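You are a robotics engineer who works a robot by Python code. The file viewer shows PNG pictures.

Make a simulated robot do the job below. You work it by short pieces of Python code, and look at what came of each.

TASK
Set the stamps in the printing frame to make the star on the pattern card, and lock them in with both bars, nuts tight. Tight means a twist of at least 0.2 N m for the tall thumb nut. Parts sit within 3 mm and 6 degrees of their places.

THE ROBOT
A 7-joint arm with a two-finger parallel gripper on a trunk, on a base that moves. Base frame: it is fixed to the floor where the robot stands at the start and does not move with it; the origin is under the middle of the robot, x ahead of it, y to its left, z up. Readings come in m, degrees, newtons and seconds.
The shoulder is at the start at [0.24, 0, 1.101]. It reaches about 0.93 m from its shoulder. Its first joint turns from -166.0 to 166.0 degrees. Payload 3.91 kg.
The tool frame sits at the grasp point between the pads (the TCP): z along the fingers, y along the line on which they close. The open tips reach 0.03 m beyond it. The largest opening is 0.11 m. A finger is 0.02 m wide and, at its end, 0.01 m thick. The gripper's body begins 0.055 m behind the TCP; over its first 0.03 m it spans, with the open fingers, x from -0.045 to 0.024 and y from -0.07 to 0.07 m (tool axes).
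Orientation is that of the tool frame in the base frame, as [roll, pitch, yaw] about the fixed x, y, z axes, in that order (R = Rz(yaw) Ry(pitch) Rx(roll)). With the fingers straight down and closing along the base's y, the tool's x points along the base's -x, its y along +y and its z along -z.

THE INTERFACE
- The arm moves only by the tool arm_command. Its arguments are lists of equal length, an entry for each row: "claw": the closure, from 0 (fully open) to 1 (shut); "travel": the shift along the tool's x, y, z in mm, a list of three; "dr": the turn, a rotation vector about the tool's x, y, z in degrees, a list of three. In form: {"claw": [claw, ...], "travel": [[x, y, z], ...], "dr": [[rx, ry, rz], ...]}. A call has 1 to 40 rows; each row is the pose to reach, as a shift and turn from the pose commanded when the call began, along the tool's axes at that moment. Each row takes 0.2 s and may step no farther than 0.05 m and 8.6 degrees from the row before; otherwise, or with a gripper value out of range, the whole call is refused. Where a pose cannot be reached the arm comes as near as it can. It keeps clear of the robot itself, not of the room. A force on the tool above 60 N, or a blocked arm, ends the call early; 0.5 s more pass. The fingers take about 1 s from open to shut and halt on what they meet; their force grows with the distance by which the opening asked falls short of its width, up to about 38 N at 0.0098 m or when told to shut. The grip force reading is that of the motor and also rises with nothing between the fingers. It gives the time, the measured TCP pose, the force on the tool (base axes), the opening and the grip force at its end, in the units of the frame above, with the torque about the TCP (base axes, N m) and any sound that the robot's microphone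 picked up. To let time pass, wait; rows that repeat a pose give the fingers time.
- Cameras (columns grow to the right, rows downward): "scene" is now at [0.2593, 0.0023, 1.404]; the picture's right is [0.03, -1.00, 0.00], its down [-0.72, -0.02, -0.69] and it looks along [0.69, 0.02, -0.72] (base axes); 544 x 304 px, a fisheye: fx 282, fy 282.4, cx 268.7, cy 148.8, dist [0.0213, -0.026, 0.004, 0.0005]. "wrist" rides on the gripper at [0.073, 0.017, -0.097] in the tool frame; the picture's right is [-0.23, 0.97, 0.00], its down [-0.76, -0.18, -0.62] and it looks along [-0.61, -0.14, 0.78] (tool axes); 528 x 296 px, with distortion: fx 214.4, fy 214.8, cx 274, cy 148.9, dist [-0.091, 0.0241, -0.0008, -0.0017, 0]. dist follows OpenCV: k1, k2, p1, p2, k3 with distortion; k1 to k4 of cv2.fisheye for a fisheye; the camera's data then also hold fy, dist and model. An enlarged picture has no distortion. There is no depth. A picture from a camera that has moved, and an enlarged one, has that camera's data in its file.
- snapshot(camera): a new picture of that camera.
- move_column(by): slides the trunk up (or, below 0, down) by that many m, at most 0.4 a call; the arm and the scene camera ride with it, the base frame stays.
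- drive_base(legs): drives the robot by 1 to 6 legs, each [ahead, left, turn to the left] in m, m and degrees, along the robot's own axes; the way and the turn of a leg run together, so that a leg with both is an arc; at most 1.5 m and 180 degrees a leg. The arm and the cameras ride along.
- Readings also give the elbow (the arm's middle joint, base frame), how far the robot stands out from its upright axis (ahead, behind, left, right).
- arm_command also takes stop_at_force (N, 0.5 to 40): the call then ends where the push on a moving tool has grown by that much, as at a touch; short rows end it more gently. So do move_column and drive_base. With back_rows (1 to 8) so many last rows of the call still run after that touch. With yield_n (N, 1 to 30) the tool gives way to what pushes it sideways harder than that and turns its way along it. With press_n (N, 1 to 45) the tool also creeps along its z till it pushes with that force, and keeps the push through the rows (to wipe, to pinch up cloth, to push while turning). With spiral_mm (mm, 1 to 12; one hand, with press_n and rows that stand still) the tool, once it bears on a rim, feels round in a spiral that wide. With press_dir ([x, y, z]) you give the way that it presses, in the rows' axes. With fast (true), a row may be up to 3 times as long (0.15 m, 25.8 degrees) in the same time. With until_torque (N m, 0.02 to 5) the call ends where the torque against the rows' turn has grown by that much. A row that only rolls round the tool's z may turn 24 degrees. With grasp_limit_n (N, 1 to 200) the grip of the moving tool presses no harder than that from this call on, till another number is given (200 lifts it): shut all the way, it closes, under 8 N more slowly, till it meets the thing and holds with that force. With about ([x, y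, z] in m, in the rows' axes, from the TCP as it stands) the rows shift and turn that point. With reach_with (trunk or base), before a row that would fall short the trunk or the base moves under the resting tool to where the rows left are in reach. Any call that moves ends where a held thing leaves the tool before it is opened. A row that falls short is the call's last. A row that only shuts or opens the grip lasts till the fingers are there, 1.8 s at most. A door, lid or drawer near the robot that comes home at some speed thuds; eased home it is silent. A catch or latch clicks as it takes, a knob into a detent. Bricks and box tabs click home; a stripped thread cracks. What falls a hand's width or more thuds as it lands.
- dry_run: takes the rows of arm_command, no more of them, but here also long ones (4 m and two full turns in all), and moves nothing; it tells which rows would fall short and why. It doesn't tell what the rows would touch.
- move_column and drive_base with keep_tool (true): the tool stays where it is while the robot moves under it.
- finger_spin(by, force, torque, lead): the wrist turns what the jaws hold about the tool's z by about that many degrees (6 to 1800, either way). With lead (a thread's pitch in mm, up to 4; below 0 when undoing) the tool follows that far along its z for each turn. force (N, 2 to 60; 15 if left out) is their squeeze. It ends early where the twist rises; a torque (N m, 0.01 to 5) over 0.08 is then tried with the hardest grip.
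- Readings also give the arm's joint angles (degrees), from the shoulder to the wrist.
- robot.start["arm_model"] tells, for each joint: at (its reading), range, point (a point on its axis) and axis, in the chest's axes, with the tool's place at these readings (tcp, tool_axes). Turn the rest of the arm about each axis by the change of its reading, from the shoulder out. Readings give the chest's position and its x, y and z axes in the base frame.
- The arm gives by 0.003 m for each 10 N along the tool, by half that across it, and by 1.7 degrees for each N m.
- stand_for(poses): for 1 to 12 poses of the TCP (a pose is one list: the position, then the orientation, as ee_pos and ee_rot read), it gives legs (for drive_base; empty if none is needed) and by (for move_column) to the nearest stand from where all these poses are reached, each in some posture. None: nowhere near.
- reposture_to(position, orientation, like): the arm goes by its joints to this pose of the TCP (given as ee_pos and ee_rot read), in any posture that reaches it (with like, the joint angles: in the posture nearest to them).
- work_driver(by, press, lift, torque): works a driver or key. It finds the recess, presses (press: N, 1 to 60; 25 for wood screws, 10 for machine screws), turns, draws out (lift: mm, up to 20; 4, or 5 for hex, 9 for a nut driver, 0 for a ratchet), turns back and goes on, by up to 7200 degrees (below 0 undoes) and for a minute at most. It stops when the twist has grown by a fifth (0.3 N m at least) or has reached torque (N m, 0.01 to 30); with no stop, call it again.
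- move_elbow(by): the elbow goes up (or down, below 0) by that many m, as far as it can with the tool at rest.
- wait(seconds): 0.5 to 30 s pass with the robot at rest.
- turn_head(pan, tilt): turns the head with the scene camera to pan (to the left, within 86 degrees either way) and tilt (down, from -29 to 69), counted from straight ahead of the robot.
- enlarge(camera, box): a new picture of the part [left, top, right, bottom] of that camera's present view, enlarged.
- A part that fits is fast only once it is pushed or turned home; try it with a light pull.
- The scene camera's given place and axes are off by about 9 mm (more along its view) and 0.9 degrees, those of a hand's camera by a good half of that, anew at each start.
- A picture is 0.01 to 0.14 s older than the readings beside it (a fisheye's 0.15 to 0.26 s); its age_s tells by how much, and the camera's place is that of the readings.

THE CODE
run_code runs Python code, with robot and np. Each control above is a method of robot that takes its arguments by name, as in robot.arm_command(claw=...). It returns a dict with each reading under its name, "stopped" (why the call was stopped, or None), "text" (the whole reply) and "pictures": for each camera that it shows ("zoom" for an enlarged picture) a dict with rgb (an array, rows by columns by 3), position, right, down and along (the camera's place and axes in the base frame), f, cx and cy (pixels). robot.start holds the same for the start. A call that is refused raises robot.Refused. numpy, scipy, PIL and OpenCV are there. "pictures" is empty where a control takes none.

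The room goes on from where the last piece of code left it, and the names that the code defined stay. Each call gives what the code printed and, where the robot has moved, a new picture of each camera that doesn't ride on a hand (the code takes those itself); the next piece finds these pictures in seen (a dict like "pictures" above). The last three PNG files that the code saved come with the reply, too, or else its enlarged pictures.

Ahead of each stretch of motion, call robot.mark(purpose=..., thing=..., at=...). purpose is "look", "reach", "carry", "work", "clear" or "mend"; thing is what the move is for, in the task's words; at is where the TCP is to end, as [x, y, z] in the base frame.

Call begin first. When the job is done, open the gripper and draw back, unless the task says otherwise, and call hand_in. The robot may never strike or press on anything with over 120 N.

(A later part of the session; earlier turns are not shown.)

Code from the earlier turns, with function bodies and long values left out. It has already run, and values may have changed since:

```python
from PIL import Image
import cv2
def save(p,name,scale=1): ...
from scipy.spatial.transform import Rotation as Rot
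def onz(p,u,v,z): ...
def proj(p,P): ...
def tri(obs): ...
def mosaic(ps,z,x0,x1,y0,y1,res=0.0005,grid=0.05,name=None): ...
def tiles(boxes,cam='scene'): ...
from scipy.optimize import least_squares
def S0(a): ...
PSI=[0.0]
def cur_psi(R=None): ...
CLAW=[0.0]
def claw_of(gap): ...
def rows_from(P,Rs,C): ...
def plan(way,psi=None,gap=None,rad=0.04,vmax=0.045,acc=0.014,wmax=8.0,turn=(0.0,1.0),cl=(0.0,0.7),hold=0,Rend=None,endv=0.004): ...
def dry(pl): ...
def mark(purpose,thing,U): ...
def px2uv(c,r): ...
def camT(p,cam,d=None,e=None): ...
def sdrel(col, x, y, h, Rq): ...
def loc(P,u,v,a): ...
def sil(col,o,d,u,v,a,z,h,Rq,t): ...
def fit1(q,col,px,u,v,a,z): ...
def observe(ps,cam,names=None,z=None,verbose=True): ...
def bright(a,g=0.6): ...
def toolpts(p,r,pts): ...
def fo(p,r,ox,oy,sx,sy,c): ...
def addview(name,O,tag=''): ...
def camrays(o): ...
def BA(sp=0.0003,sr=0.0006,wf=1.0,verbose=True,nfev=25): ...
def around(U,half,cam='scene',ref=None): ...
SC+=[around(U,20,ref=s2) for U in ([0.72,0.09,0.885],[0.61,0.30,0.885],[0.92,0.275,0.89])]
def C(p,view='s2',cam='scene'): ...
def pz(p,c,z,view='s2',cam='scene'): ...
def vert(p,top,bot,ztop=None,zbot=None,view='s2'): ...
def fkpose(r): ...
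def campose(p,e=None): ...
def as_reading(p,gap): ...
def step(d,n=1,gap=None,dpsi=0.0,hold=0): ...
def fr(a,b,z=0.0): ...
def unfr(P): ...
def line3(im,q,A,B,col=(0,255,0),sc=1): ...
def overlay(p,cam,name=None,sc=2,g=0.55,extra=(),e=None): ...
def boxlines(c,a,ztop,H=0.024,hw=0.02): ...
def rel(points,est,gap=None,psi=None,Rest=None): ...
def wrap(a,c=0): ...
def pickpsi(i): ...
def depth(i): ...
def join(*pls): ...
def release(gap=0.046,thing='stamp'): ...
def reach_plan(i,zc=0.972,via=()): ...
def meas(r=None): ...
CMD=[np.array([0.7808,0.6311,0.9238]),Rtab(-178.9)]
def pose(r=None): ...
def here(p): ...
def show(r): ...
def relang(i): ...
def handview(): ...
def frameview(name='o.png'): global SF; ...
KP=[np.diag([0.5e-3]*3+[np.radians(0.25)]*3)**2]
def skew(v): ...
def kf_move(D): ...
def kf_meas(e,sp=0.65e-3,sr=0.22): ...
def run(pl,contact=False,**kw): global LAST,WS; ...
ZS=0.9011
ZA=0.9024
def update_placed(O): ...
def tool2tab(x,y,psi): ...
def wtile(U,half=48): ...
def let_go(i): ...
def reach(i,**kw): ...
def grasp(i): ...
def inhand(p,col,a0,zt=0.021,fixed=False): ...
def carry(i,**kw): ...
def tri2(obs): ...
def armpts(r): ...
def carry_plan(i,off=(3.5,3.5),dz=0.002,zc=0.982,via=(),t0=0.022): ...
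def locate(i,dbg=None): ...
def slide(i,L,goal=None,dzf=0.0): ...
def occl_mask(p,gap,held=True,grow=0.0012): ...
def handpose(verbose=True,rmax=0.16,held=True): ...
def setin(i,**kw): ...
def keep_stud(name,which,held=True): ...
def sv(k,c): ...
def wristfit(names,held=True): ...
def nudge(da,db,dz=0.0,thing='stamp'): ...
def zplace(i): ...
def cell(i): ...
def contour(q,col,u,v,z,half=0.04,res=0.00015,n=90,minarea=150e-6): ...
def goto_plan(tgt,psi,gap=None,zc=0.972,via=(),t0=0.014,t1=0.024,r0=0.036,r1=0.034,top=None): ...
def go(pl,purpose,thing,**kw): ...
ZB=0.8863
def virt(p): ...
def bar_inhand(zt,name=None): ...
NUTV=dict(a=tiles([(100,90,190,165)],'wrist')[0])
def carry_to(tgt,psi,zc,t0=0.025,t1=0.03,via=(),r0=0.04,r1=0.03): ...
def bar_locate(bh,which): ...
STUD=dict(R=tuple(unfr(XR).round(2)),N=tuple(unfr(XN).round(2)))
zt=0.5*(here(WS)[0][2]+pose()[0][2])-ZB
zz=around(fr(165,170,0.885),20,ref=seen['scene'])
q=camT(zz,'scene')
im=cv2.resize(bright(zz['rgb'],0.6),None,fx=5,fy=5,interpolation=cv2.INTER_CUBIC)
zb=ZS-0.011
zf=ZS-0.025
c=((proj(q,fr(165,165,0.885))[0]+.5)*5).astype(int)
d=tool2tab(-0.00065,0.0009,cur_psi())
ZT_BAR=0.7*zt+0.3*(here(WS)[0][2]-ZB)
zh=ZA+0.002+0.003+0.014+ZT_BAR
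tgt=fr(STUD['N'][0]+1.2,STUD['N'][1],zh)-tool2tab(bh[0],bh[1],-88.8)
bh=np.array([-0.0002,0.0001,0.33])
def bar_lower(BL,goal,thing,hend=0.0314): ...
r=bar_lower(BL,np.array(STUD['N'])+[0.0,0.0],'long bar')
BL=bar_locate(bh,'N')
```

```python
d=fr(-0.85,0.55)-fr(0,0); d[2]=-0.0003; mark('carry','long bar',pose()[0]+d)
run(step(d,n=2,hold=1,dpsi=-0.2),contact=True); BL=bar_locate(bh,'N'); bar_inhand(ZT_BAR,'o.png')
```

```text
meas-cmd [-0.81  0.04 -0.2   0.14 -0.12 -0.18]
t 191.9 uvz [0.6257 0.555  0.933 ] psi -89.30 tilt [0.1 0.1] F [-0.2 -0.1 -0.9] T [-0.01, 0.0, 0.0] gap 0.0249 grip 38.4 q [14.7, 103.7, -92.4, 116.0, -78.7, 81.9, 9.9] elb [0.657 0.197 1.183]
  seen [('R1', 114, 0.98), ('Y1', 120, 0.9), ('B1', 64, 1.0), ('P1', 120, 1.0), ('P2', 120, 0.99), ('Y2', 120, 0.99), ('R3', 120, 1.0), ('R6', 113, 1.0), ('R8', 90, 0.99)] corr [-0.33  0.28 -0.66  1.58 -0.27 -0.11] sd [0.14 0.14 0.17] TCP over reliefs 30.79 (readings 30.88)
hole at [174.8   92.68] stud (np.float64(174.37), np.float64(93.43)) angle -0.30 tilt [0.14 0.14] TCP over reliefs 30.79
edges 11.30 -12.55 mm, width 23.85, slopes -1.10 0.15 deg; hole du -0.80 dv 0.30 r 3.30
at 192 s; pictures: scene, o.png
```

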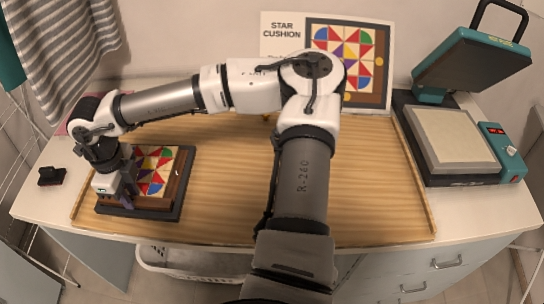

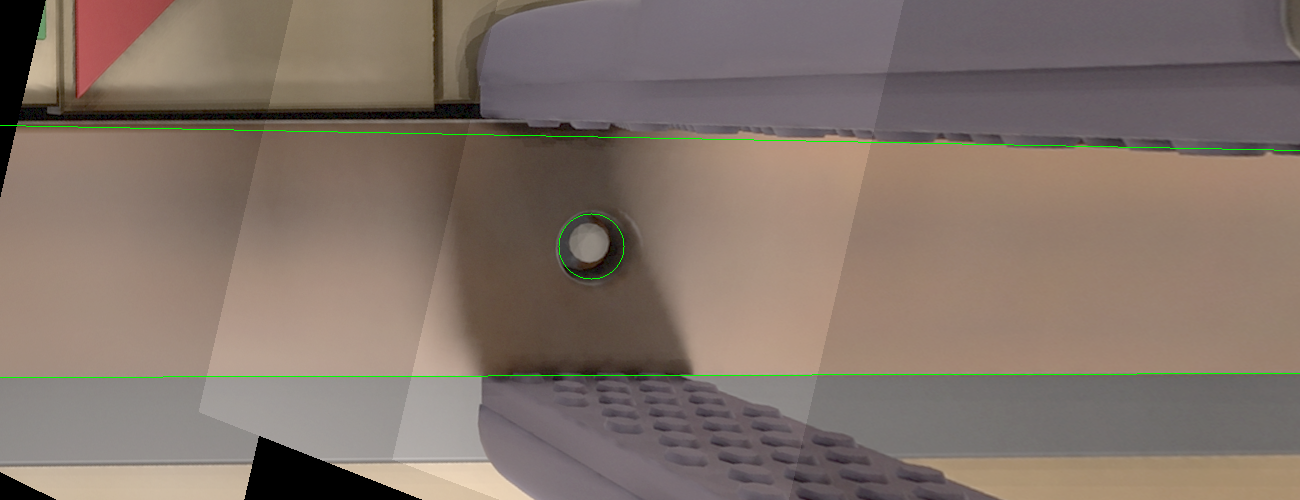

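```python
nudge(-0.65,0.85,0.0002,'long bar'); BL=bar_locate(bh,'N'); bar_inhand(ZT_BAR,'o.png')
```

```text
meas-cmd [ 0.12 -0.02  0.32  0.09 -0.08 -0.11]
t 192.6 uvz [0.6271 0.5552 0.9336] psi -89.30 tilt [0.1 0.1] F [-0.6 -0.  -0.7] T [-0.04, 0.01, -0.02] gap 0.0249 grip 38.0 q [14.9, 103.7, -92.3, 115.9, -78.7, 81.9, 9.7] elb [0.658 0.2   1.18 ]
  seen [('R1', 116, 1.0), ('Y1', 120, 0.69), ('B1', 64, 1.0), ('P1', 120, 1.0), ('P2', 120, 1.0), ('Y2', 120, 0.97), ('R3', 120, 1.0), ('R6', 115, 1.0), ('R8', 88, 0.97)] corr [ 0.52 -0.06 -2.84  1.01  0.76 -0.1 ] sd [0.15 0.15 0.18] TCP over reliefs 31.20 (readings 31.34)
hole at [173.74  93.58] stud (np.float64(174.37), np.float64(93.43)) angle -0.27 tilt [0.09 0.09] TCP over reliefs 31.20
edges 12.20 -12.55 mm, width 24.75, slopes -1.00 0.15 deg; hole du -0.90 dv 0.30 r 3.30
at 193 s; pictures: scene, o.png
```

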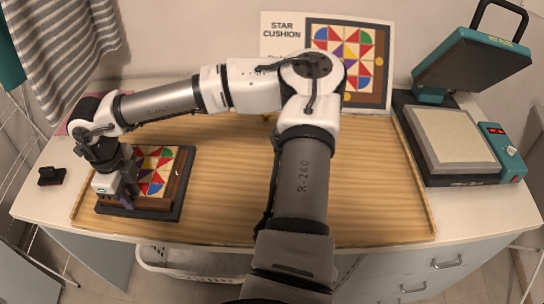

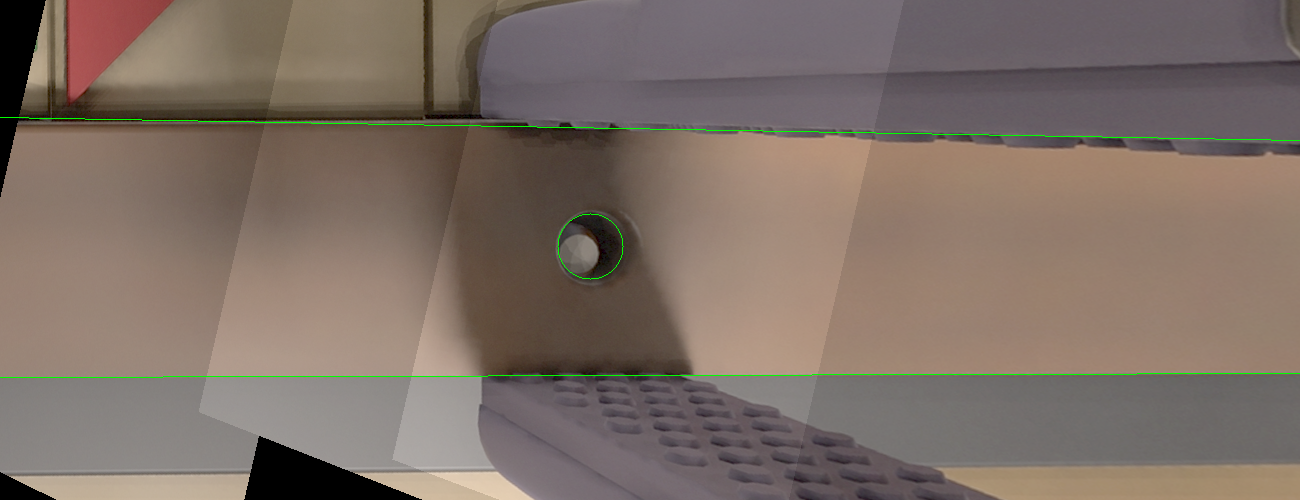

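```python
mark('clear','long bar',pose()[0]); r=run(step([0,0,0],gap=0.031,hold=1),contact=True); save(WS,'w.png',2)
z=around(fr(160,100,0.89),48,ref=seen['scene']); save(z,'o.png',2)
```

```text
meas-cmd [ 0.21 -0.04  0.31  0.1  -0.08 -0.11]
t 193.4 uvz [0.6272 0.5552 0.9336] psi -89.30 tilt [0.1 0.1] F [ 0.6 -0.7  0.1] T [-0.01, 0.0, 0.01] gap 0.0308 grip 0.1 q [14.9, 103.7, -92.3, 115.9, -78.7, 81.9, 9.6] elb [0.657 0.198 1.18 ]
   >> mean force: [0.03, -0.06, -0.05]
at 193 s; pictures: scene, w.png, o.png
```

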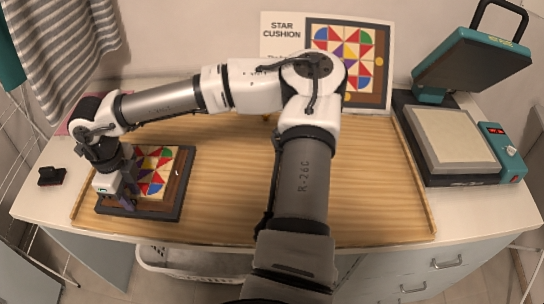

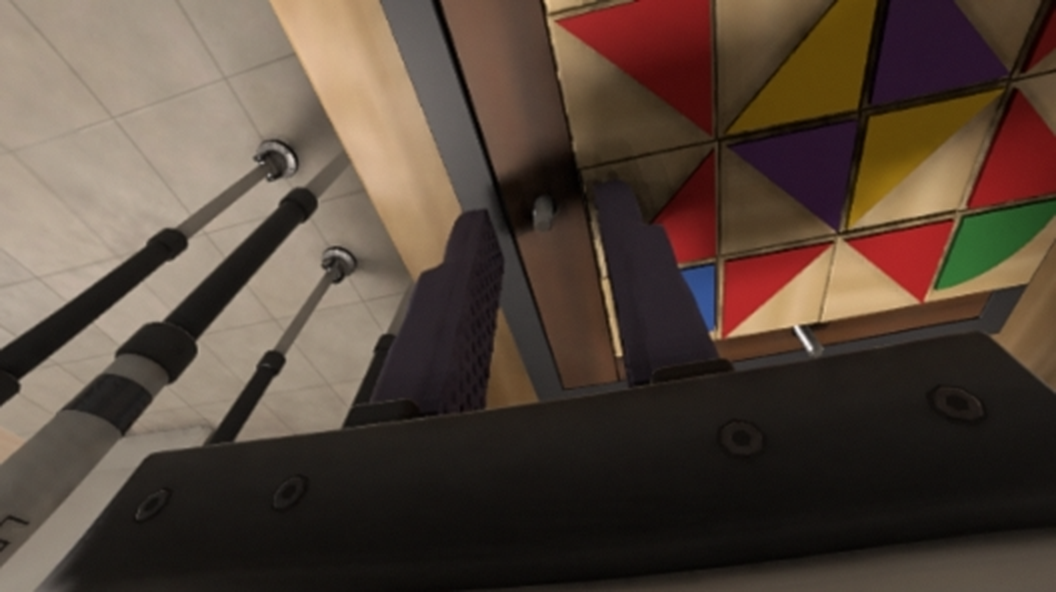

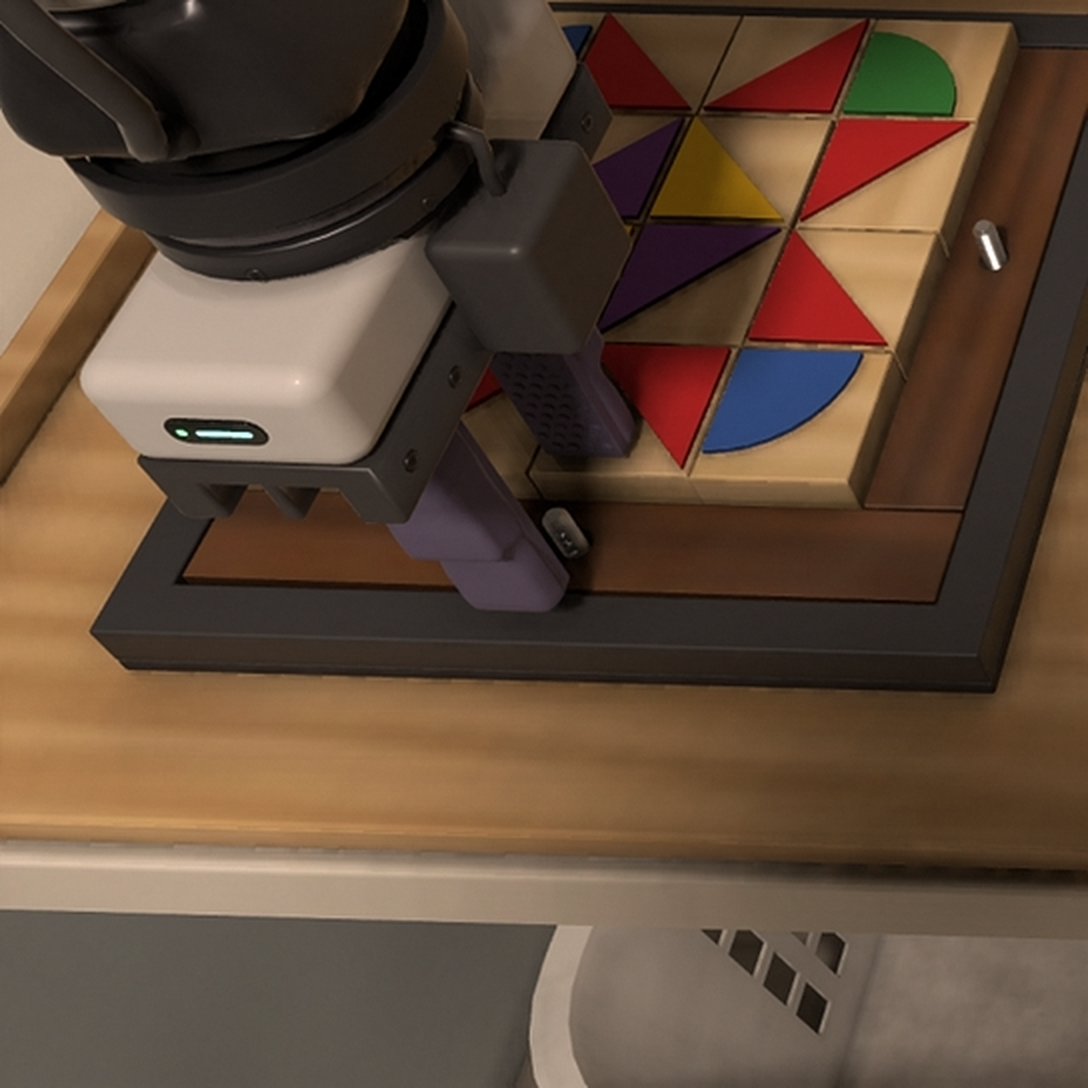

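```python
ref=seen['scene']; zn2=around([0.925,0.272,0.89],20,ref=ref)
a=cv2.resize(bright(NUTV['a']['rgb'],0.7),None,fx=2.5,fy=2.5,interpolation=cv2.INTER_CUBIC); Image.fromarray(a).save('o.png')
def crop(p,U,h=70,sc=6):
    c=proj(C(p),U)[0].astype(int); return cv2.resize(bright(p['rgb'][c[1]-h:c[1]+h,c[0]-h:c[0]+h],0.7),None,fx=sc,fy=sc,interpolation=cv2.INTER_CUBIC),c-h
i1,o1=crop(SC[2],[0.685,0.221,0.888]); i2,o2=crop(SC[5],[0.925,0.272,0.888]); Image.fromarray(np.hstack([i1,i2])).save('o2.png'); print(o1,o2)
```

```text
[204 184] [207 198]
at 193 s; pictures: o.png, o2.png
```

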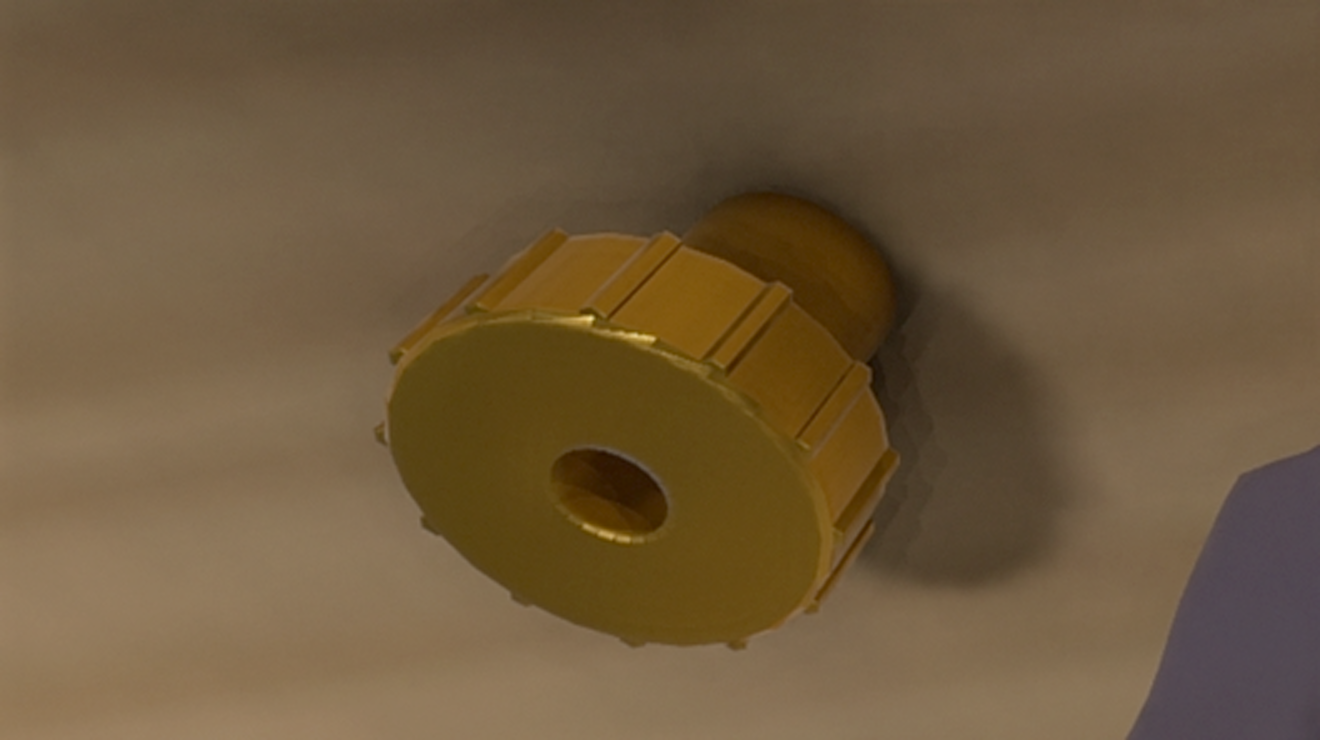

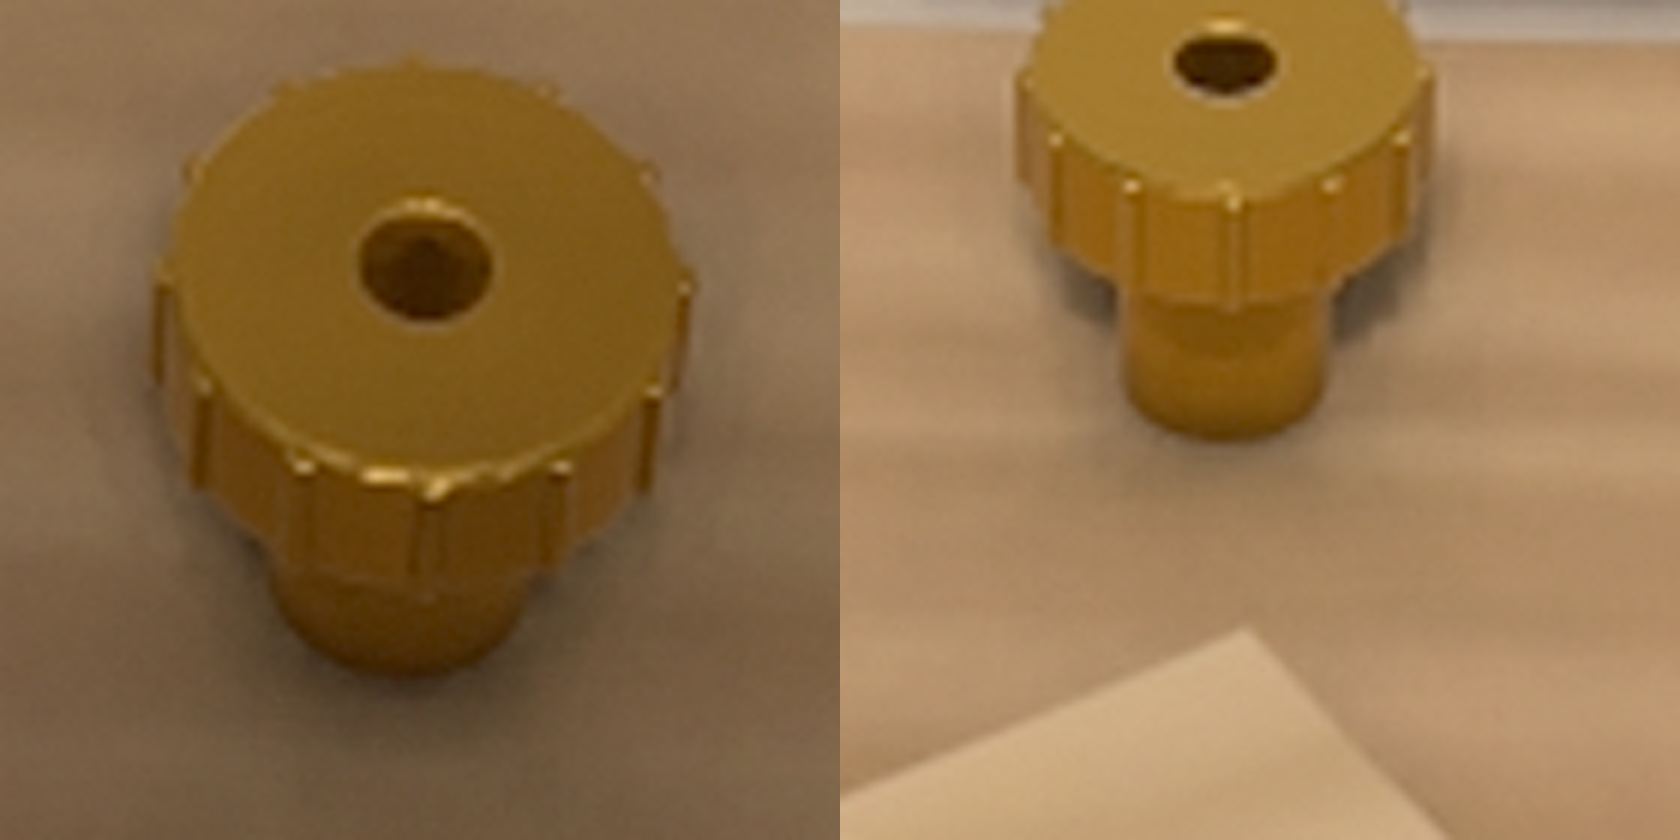

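```python
def s6(p,o,c): return (C(p),o[0]+(c[0]%840+.5)/6-.5,o[1]+(c[1]+.5)/6-.5)
X,e=tri([s6(SC[2],o1,(426,264)),(camT(NUTV['a'],'wrist'),(608+.5)/2.5-.5,(492+.5)/2.5-.5)]); print(X,e)
for zt_ in (0.899,0.900,0.901,0.902,0.903):
    A=onz(*s6(SC[2],o1,(426,264)),zt_); B=onz(*s6(SC[2],o1,(400,678)),0.8723); A2=onz(*s6(SC[5],o2,(1226,61)),zt_); B2=onz(*s6(SC[5],o2,(1226,441)),0.8723)
    print(zt_,A,((A-B)*1e3).round(1),A2,((A2-B2)*1e3).round(1))
zn=0.901
print('head dia',np.linalg.norm(onz(*s6(SC[2],o1,(172,268)),zn)-onz(*s6(SC[2],o1,(680,272)),zn)),'ribs',np.linalg.norm(onz(*s6(SC[2],o1,(155,272)),zn)-onz(*s6(SC[2],o1,(695,278)),zn)),'stem',np.linalg.norm(onz(*s6(SC[5],o2,(1123,360)),0.8723)-onz(*s6(SC[5],o2,(1329,360)),0.8723)))
A=onz(*s6(SC[5],o2,(1231,203)),zn); print('head bottom',least_squares(lambda z:(onz(*s6(SC[5],o2,(1230,305)),z[0])-A)[:2],[0.89]).x)
q=camT(NUTV['a'],'wrist'); print([np.linalg.norm(onz(q,(c[0]+.5)/2.5-.5,(c[1]+.5)/2.5-.5,X[2])-onz(q,(608+.5)/2.5-.5,(492+.5)/2.5-.5,X[2])).round(4) for c in [(388,420),(832,540),(700,645),(540,313),(375,433),(738,650)]])
```

```text
[0.6867 0.2215 0.8982] [np.float64(0.000688253847877531), np.float64(0.0006882538478775026)]
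0.899 [0.687  0.2215 0.899 ] [ 6.8  0.1 26.7] [0.9479 0.2756 0.899 ] [ 6.6  0.4 26.7]
0.9 [0.6863 0.2215 0.9   ] [ 6.1  0.1 27.7] [0.9467 0.2755 0.9   ] [ 5.4  0.3 27.7]
0.901 [0.6855 0.2216 0.901 ] [ 5.4  0.2 28.7] [0.9454 0.2755 0.901 ] [ 4.2  0.3 28.7]
0.902 [0.6848 0.2216 0.902 ] [ 4.7  0.2 29.7] [0.9442 0.2754 0.902 ] [ 2.9  0.2 29.7]
0.903 [0.6841 0.2217 0.903 ] [ 4.   0.2 30.7] [0.943  0.2753 0.903 ] [ 1.7  0.2 30.7]
head dia 0.02529258768951336 ribs 0.02687290061688651 stem 0.013711953159115636
head bottom [0.8925]
[np.float64(0.0124), np.float64(0.0132), np.float64(0.0125), np.float64(0.0129), np.float64(0.0131), np.float64(0.0133)]
at 193 s; pictures: none, as the robot has not moved
```

```python
ZN=0.899
go(goto_plan([0.687,0.2215,ZN-0.0105+0.03],0,gap=0.042),'reach','thumb nut')
O=frameview('o.png'); update_placed(O)
def nut_inhand(zt,name=None):
    p=tiles([(230,88,318,138)],'wrist')[0]; res=0.00005; hw=0.02
    raw=mosaic([virt(p)],-zt,-hw,hw,-hw,hw,res=res,grid=None)
    f=cv2.GaussianBlur(raw.astype(np.float32),(0,0),2.0); g=np.log(f+6).mean(2); th=np.linspace(0,2*np.pi,72,endpoint=False); best=(-9,)
    for rr in np.arange(0.0028,0.0038,0.0001):
        k=np.zeros((181,181),np.float32)
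        for t in th:
            for d,w in ((5,1),(-5,-1)): k[int(round(90+(rr/res+d)*np.sin(t))),int(round(90+(rr/res+d)*np.cos(t)))]+=w
        s=cv2.filter2D(g,-1,k)[300:500,300:500]; j=np.unravel_index(s.argmax(),s.shape)
        if s[j]>best[0]: best=(s[j],hw-(j[0]+300)*res,hw-(j[1]+300)*res,rr)
    im=bright(raw,0.55); c=(int((hw-best[2])/res),int((hw-best[1])/res))
    for rr in (best[3],0.0125,0.0135):
        for a0 in range(0,360,20): cv2.ellipse(im,c,(int(rr/res),int(rr/res)),0,a0,a0+8,(0,255,0),1)
    cv2.drawMarker(im,(400,400),(0,255,255),cv2.MARKER_CROSS,14,1)
    if name: Image.fromarray(im).save(name)
    print('nut at du %.2f dv %.2f, hole r %.2f (zt %.2f)'%(best[1]*1e3,best[2]*1e3,best[3]*1e3,zt*1e3)); return np.array(best[1:3])
zt=0.5*(here(WS)[0][2]+pose()[0][2])-ZN; nh=nut_inhand(zt,'o2.png'); save(handview(),'w.png',2)
```

```text
meas-cmd [-1.1  -0.84  0.06  0.08 -0.02 -0.2 ]
t 196.9 uvz [0.6856 0.2205 0.9177] psi -0.20 tilt [0.  0.1] F [-0.5 -0.5 -0.5] T [-0.03, -0.01, 0.04] gap 0.0419 grip 0.1 q [68.7, 89.4, -85.3, 128.1, -87.5, 93.9, -120.0] elb [ 0.475 -0.071  1.1  ]
R1 frame pos [ 60.23 141.49] angle 0.03 res 0.05 1.00
Y1 frame pos [100.42  59.98] angle -0.48 res 0.10 0.99
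B1 frame pos [140.77 140.36] angle -0.09 res 0.06 1.00
G1 frame pos [140.1   19.56] angle -0.36 res 0.04 1.00
G2 frame pos [ 20.02 141.05] angle -0.12 res 0.04 1.00
R2 frame pos [99.99 19.77] angle 0.15 res 0.05 1.00
P1 frame pos [60.36 59.89] angle 0.03 res 0.05 1.00
P2 frame pos [100.16 100.37] angle 0.03 res 0.11 1.00
Y2 frame pos [60.12 99.74] angle 0.19 res 0.18 0.97
R3 frame pos [140.77  59.94] angle -0.35 res 0.17 1.00
R4 frame pos [19.9  60.66] angle 0.05 res 0.05 1.00
R5 frame pos [ 19.89 100.9 ] angle -0.10 res 0.05 1.00
R6 frame pos [100.29 140.61] angle -0.77 res 0.05 1.00
R7 frame pos [59.98 19.88] angle 0.18 res 0.05 1.00
B2 frame pos [20.04 20.35] angle 0.40 res 0.08 1.00
R8 frame pos [140.16 100.01] angle -0.06 res 0.09 1.00
nut at du 0.50 dv 0.30, hole r 3.30 (zt 19.54)
at 197 s; pictures: scene, o.png, o2.png, w.png
```

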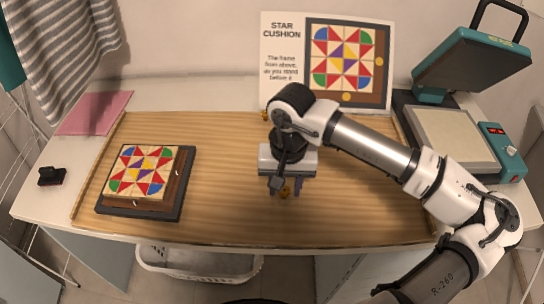

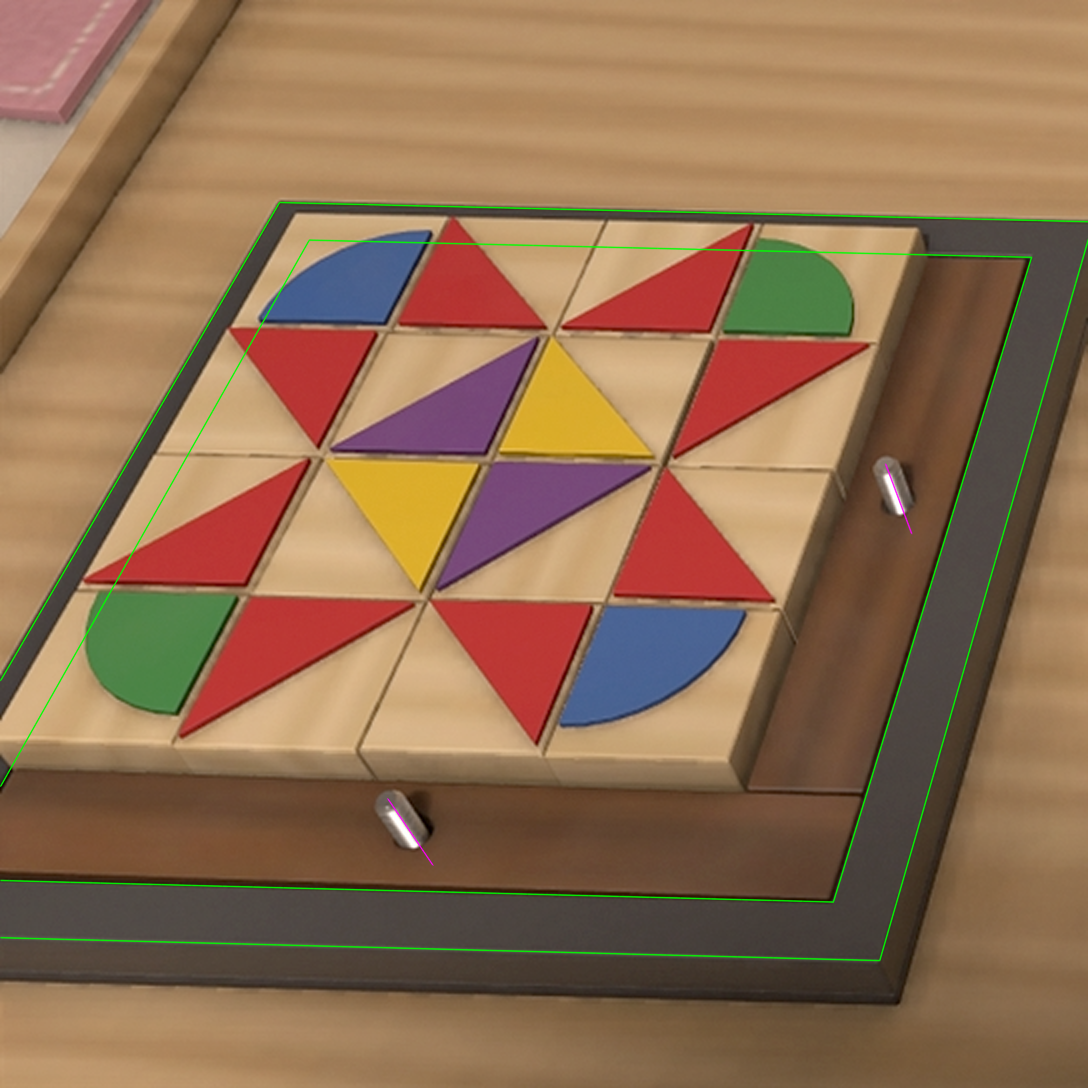

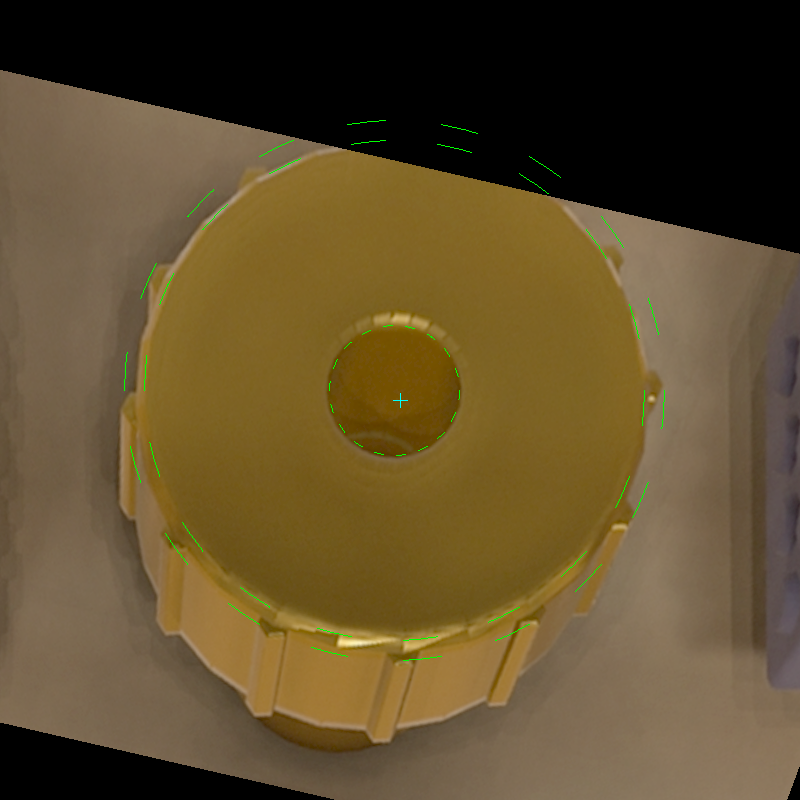

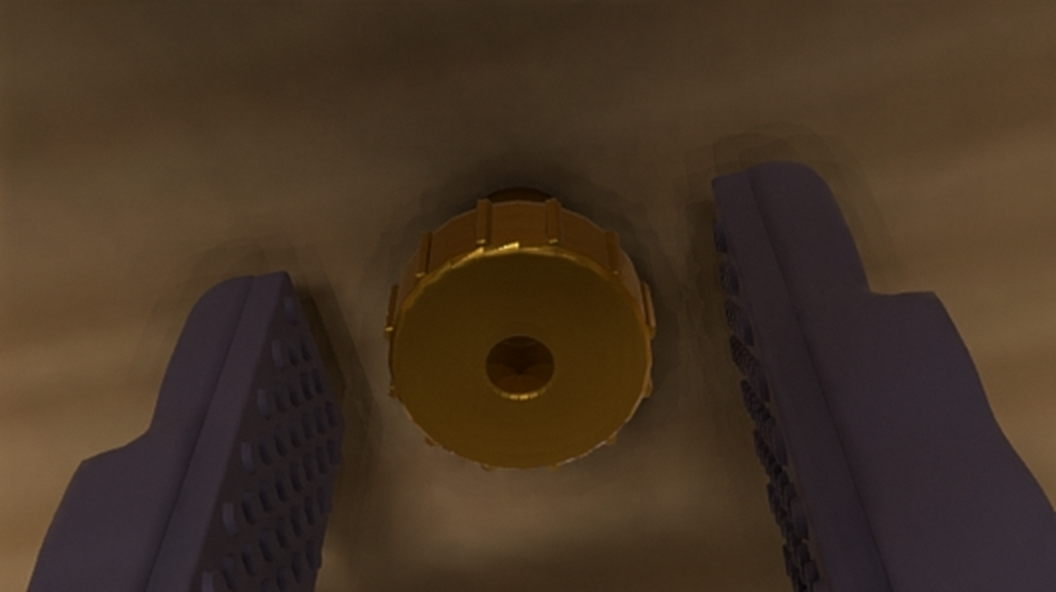

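```python
def nut_inhand(zt,name=None):
    p=tiles([(225,84,315,152)],'wrist')[0]; res=0.00005; hw=0.02
    raw=mosaic([virt(p)],-zt,-hw,hw,-hw,hw,res=res,grid=None)
    f=cv2.GaussianBlur(raw.astype(np.float32),(0,0),2.0); g=np.log(f+6).mean(2); th=np.linspace(0,2*np.pi,72,endpoint=False); best=(-9,)
    for rr in np.arange(0.0031,0.0036,0.0001):
        k=np.zeros((181,181),np.float32)
        for t in th:
            for d,w in ((5,1),(-5,-1)): k[int(round(90+(rr/res+d)*np.sin(t))),int(round(90+(rr/res+d)*np.cos(t)))]+=w
        s=cv2.filter2D(g,-1,k)[300:500,300:500]; j=np.unravel_index(s.argmax(),s.shape)
        if s[j]>best[0]: best=(s[j],hw-(j[0]+300)*res,hw-(j[1]+300)*res,rr)
    im=bright(raw,0.55); c=(int((hw-best[2])/res),int((hw-best[1])/res))
    for rr in (best[3],0.0125,0.0135):
        for a0 in range(0,360,20): cv2.ellipse(im,c,(int(rr/res),int(rr/res)),0,a0,a0+8,(0,255,0),1)
    cv2.drawMarker(im,(400,400),(0,255,255),cv2.MARKER_CROSS,14,1)
    if name: Image.fromarray(im).save(name)
    print('nut at du %.2f dv %.2f, hole r %.2f (zt %.2f)'%(best[1]*1e3+0.15,best[2]*1e3,best[3]*1e3,zt*1e3)); return np.array(best[1:3])+[0.00015,0]
d=tool2tab(0.00065,0.0003,cur_psi()); mark('reach','thumb nut',pose()[0]+d)
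r=run(step(d,gap=0.018,hold=1),contact=True); assert 0.022<r['finger_gap']<0.029
ZT_N=0.7*zt+0.3*(here(WS)[0][2]-ZN); nh=nut_inhand(ZT_N)
NH=0.0267
def nut_locate(nh,which):
    e,P,R,_,n=handpose(held=False)
    tip=P+R@np.array([-nh[0],nh[1],ZT_N+NH])
    print('nut foot at',unfr(tip).round(2),'TCP',unfr(P).round(2),'stud',np.array(STUD[which]),'tilt',np.degrees(R[:2,2]).round(2),'foot over stud top %.2f'%((tip[2]-ZS-0.002)*1e3))
    return unfr(tip),tip[2]-ZS-0.002,R
tgt=fr(STUD['R'][0]+1.3,STUD['R'][1],ZA+0.002+0.004+NH+ZT_N)
go(carry_to(tgt,58,0.99),'carry','thumb nut'); save(WS,'w.png',2); nh=nut_inhand(ZT_N,'o2.png'); NL=nut_locate(nh,'R')
```

```text
meas-cmd [-0.65  0.11 -0.42  0.17  0.02 -0.22]
t 198.3 uvz [0.6863 0.2214 0.918 ] psi -0.20 tilt [0.  0.1] F [0.2 0.5 0.2] T [-0.01, 0.01, 0.0] gap 0.025 grip 23.5 q [68.5, 89.4, -85.3, 127.9, -87.5, 93.9, -120.0] elb [ 0.478 -0.07   1.097]
nut at du -0.50 dv 0.20, hole r 3.30 (zt 19.40)
meas-cmd [ 0.91  1.71 -0.86 -0.06 -0.27 -0.06]
t 201.1 uvz [0.7239 0.4774 0.9534] psi 57.90 tilt [ 0.31 -0.07] F [ 0.6  0.5 -0.2] T [0.01, 0.0, 0.02] gap 0.025 grip 23.6 q [26.3, 95.3, -85.2, 109.1, -83.6, 92.8, -154.5] elb [0.647 0.128 1.137]
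nut at du -0.55 dv 0.20, hole r 3.30 (zt 19.40)
  seen [('R1', 90, 0.72), ('Y1', 77, 1.0), ('B1', 120, 1.0), ('G2', 79, 1.0), ('P2', 80, 1.0), ('R3', 109, 1.0), ('R5', 66, 1.0), ('R6', 88, 1.0), ('R8', 120, 1.0)] corr [ 0.17  0.51 -3.21  1.49 -0.09 -0.08] sd [0.21 0.15 0.18] TCP over reliefs 51.48 (readings 51.58)
nut foot at [ 80.2  173.39] TCP [ 79.9  173.01] stud [ 80.81 174.47] tilt [ 0.21 -0.03] foot over stud top 3.37
at 201 s; pictures: scene, w.png, o2.png
```

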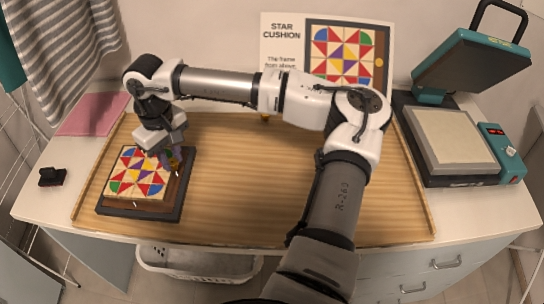

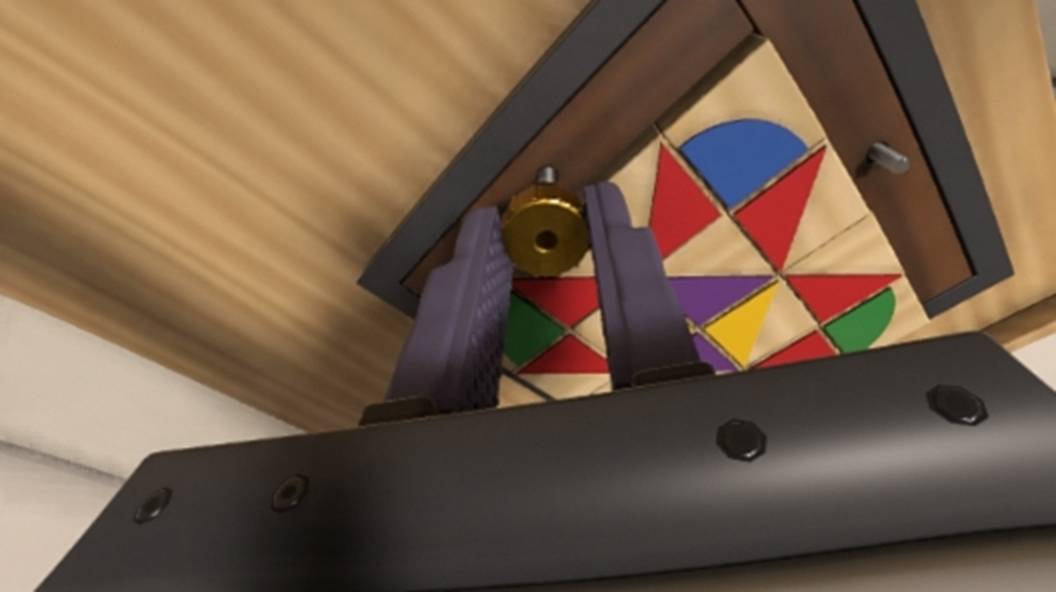

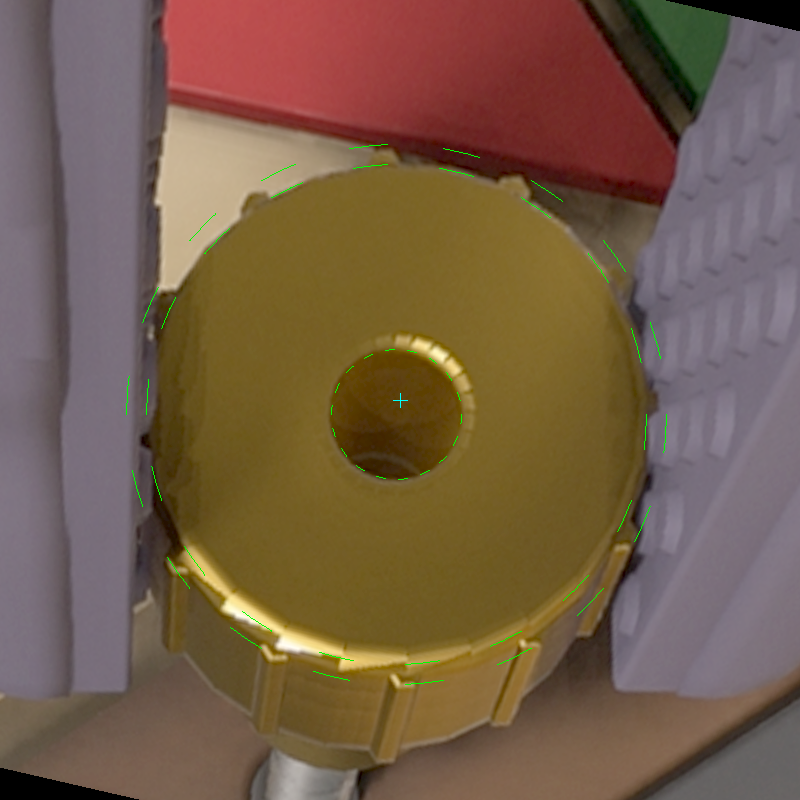

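```python
def nut_lower(NL,which,extra=0.005):
    c,h,R=NL; d=fr(*STUD[which])-fr(*c); p0,R0=pose()
    zs=[-0.0003,-0.001]+list(-np.arange(0.002,h+extra,0.001)); fs=[0.8]+[1]*(len(zs)-1)
    pl=dict(P=[p0+d*a+np.array([0,0,z]) for a,z in zip(fs,zs)],Rs=[R0]*len(zs),C=[CLAW[0]]*len(zs),psi=PSI[0])
    mark('carry','thumb nut',p0+d-[0,0,h+0.001]); return run(pl,contact=True,stop_at_force=3)
nh=np.array([-0.00045,0.0001])
r=nut_lower(NL,'R'); NL=nut_locate(nh,'R'); nut_inhand(ZT_N,'o2.png')
z=around(fr(80,174,0.91),25,ref=seen['scene']); save(z,'o.png',2)
```

```text
t 203.1 uvz [0.723  0.4743 0.9512] psi 57.90 tilt [ 0.31 -0.07] F [ 0.3 -0.   0.2] T [0.02, -0.02, 0.0] gap 0.025 grip 23.4 q [26.8, 95.2, -85.3, 109.6, -83.8, 92.7, -154.5] elb [0.642 0.122 1.134]
   >> stopped in row 8: the force on the tool changed by as much as was asked; the commanded pose now lies on the row's line, as far along as the tool got
  seen [('R1', 88, 0.65), ('Y1', 77, 1.0), ('B1', 120, 1.0), ('G2', 66, 0.8), ('P2', 80, 1.0), ('R3', 98, 1.0), ('R5', 66, 1.0), ('R6', 85, 1.0), ('R8', 120, 1.0)] corr [ 0.51  0.42 -4.94  1.91 -0.31  0.56] sd [0.21 0.16 0.2 ] TCP over reliefs 49.44 (readings 48.87)
nut foot at [ 80.75 176.03] TCP [ 80.58 175.67] stud [ 80.81 174.47] tilt [ 0.2  -0.04] foot over stud top 1.34
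nut at du -0.55 dv 0.20, hole r 3.30 (zt 19.40)
at 203 s; pictures: scene, o2.png, o.png
```

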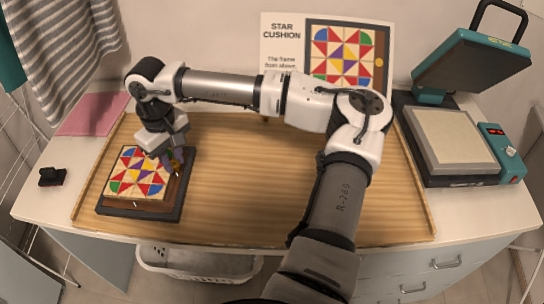

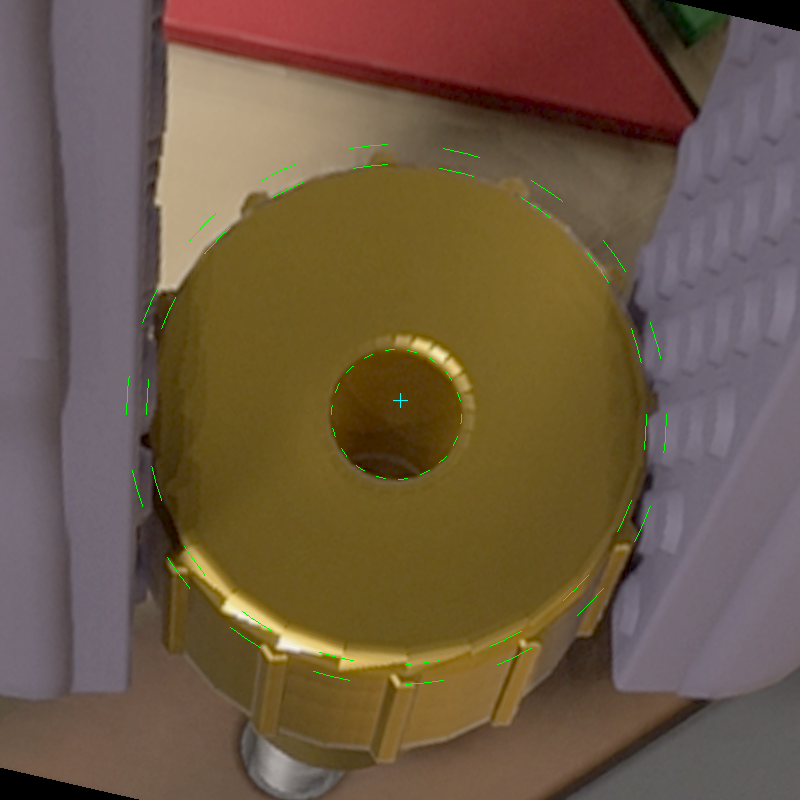

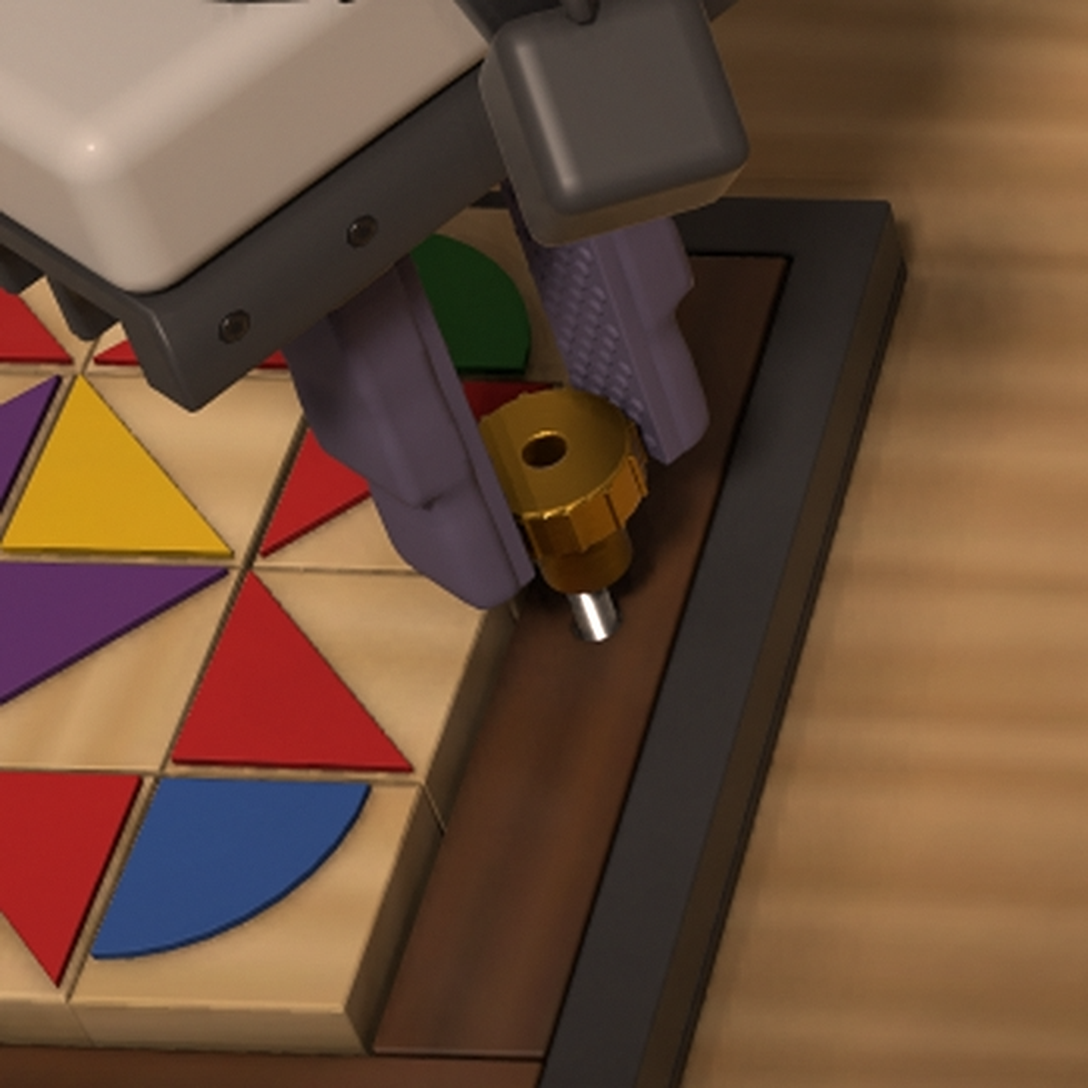

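```python
def nut_centre(NL,which,purpose='carry'):
    d=fr(*STUD[which])-fr(*NL[0]); mark(purpose,'thumb nut',pose()[0]+d); return run(step(d,n=2,hold=1),contact=True)
nut_centre(NL,'R','mend'); NL=nut_locate(nh,'R')
```

```text
meas-cmd [-0.08 -0.31  0.64 -0.12 -0.24 -0.06]
t 203.8 uvz [0.7224 0.4758 0.9515] psi 57.90 tilt [ 0.25 -0.16] F [ 0.4  0.5 -1.1] T [-0.02, 0.01, 0.01] gap 0.025 grip 22.4 q [26.6, 95.2, -85.4, 109.5, -83.8, 92.7, -154.4] elb [0.644 0.118 1.138]
  seen [('R1', 89, 0.64), ('Y1', 77, 1.0), ('B1', 120, 1.0), ('G2', 66, 0.98), ('P2', 80, 1.0), ('R3', 100, 1.0), ('R5', 68, 1.0), ('R6', 85, 1.0), ('R8', 120, 1.0)] corr [ 0.4   0.37 -3.73  1.03  0.09  0.1 ] sd [0.21 0.16 0.19] TCP over reliefs 49.29 (readings 49.19)
nut foot at [ 81.37 174.61] TCP [ 81.2  174.22] stud [ 80.81 174.47] tilt [ 0.21 -0.08] foot over stud top 1.18
at 204 s; pictures: scene, 920_zoom.png, 921_zoom.png, 922_zoom.png
```

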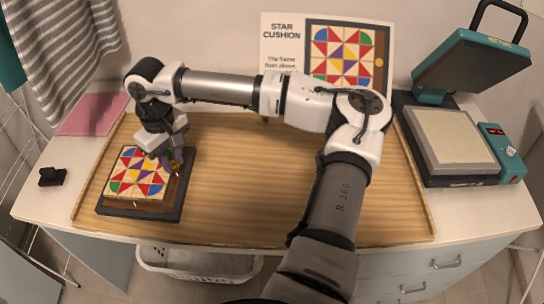

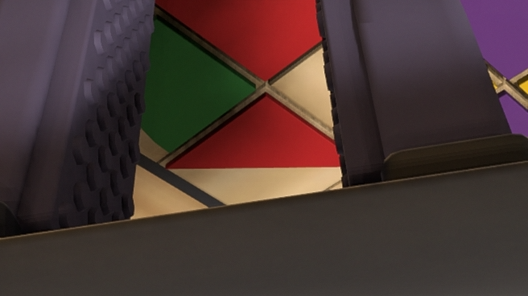

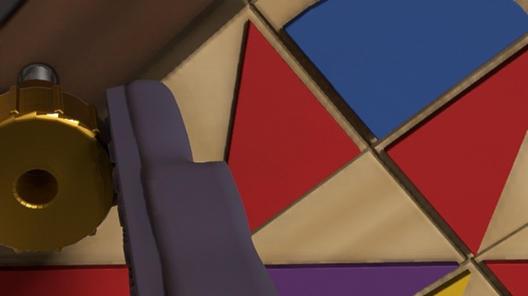

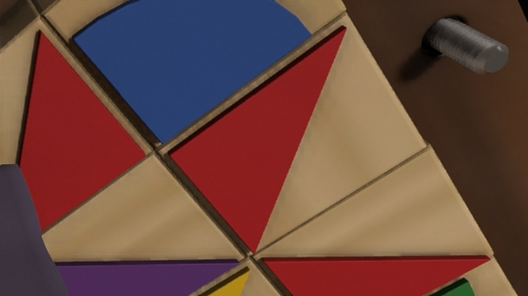

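```python
def resync():
    P,R=here(WS); CMD[0][2]=P[2]; KP[0][2,2]=0.7e-3**2
def press(d,n,force,thing='thumb nut'):
    mark('work',thing,pose()[0]+d-[0,0,0.003]); r=run(step(d,n=1,hold=n),contact=True,press_n=force); resync(); return r
r=press(fr(-0.45,0.0)-fr(0,0),4,4); NL=nut_locate(nh,'R'); nut_inhand(ZT_N,'o2.png')
z=around(fr(80,174,0.91),25,ref=seen['scene']); save(z,'o.png',2)
```

```text
meas-cmd [-0.42  0.7  -6.76 -0.02 -0.2  -0.06]
t 205.2 uvz [0.7228 0.4764 0.9443] psi 57.90 tilt [ 0.31 -0.07] F [-0.3 -0.8 -1.1] T [-0.01, -0.04, -0.02] gap 0.025 grip 22.9 q [26.6, 94.7, -86.1, 109.6, -84.5, 92.1, -154.4] elb [0.646 0.124 1.13 ]
   >> mean force: [-0.21, -0.19, -0.7]
  seen [('R1', 89, 0.67), ('Y1', 76, 1.0), ('B1', 120, 1.0), ('G2', 57, 0.98), ('P2', 80, 1.0), ('R3', 81, 1.0), ('R6', 83, 1.0), ('R8', 120, 1.0)] corr [-0.03 -0.   -2.98  1.78 -1.4  -0.16] sd [0.21 0.18 0.21] TCP over reliefs 41.95 (readings 42.11)
nut foot at [ 80.96 174.61] TCP [ 80.72 174.3 ] stud [ 80.81 174.47] tilt [0.1  0.03] foot over stud top -6.16
nut at du -0.50 dv 0.25, hole r 3.30 (zt 19.40)
at 205 s; pictures: scene, o2.png, o.png
```

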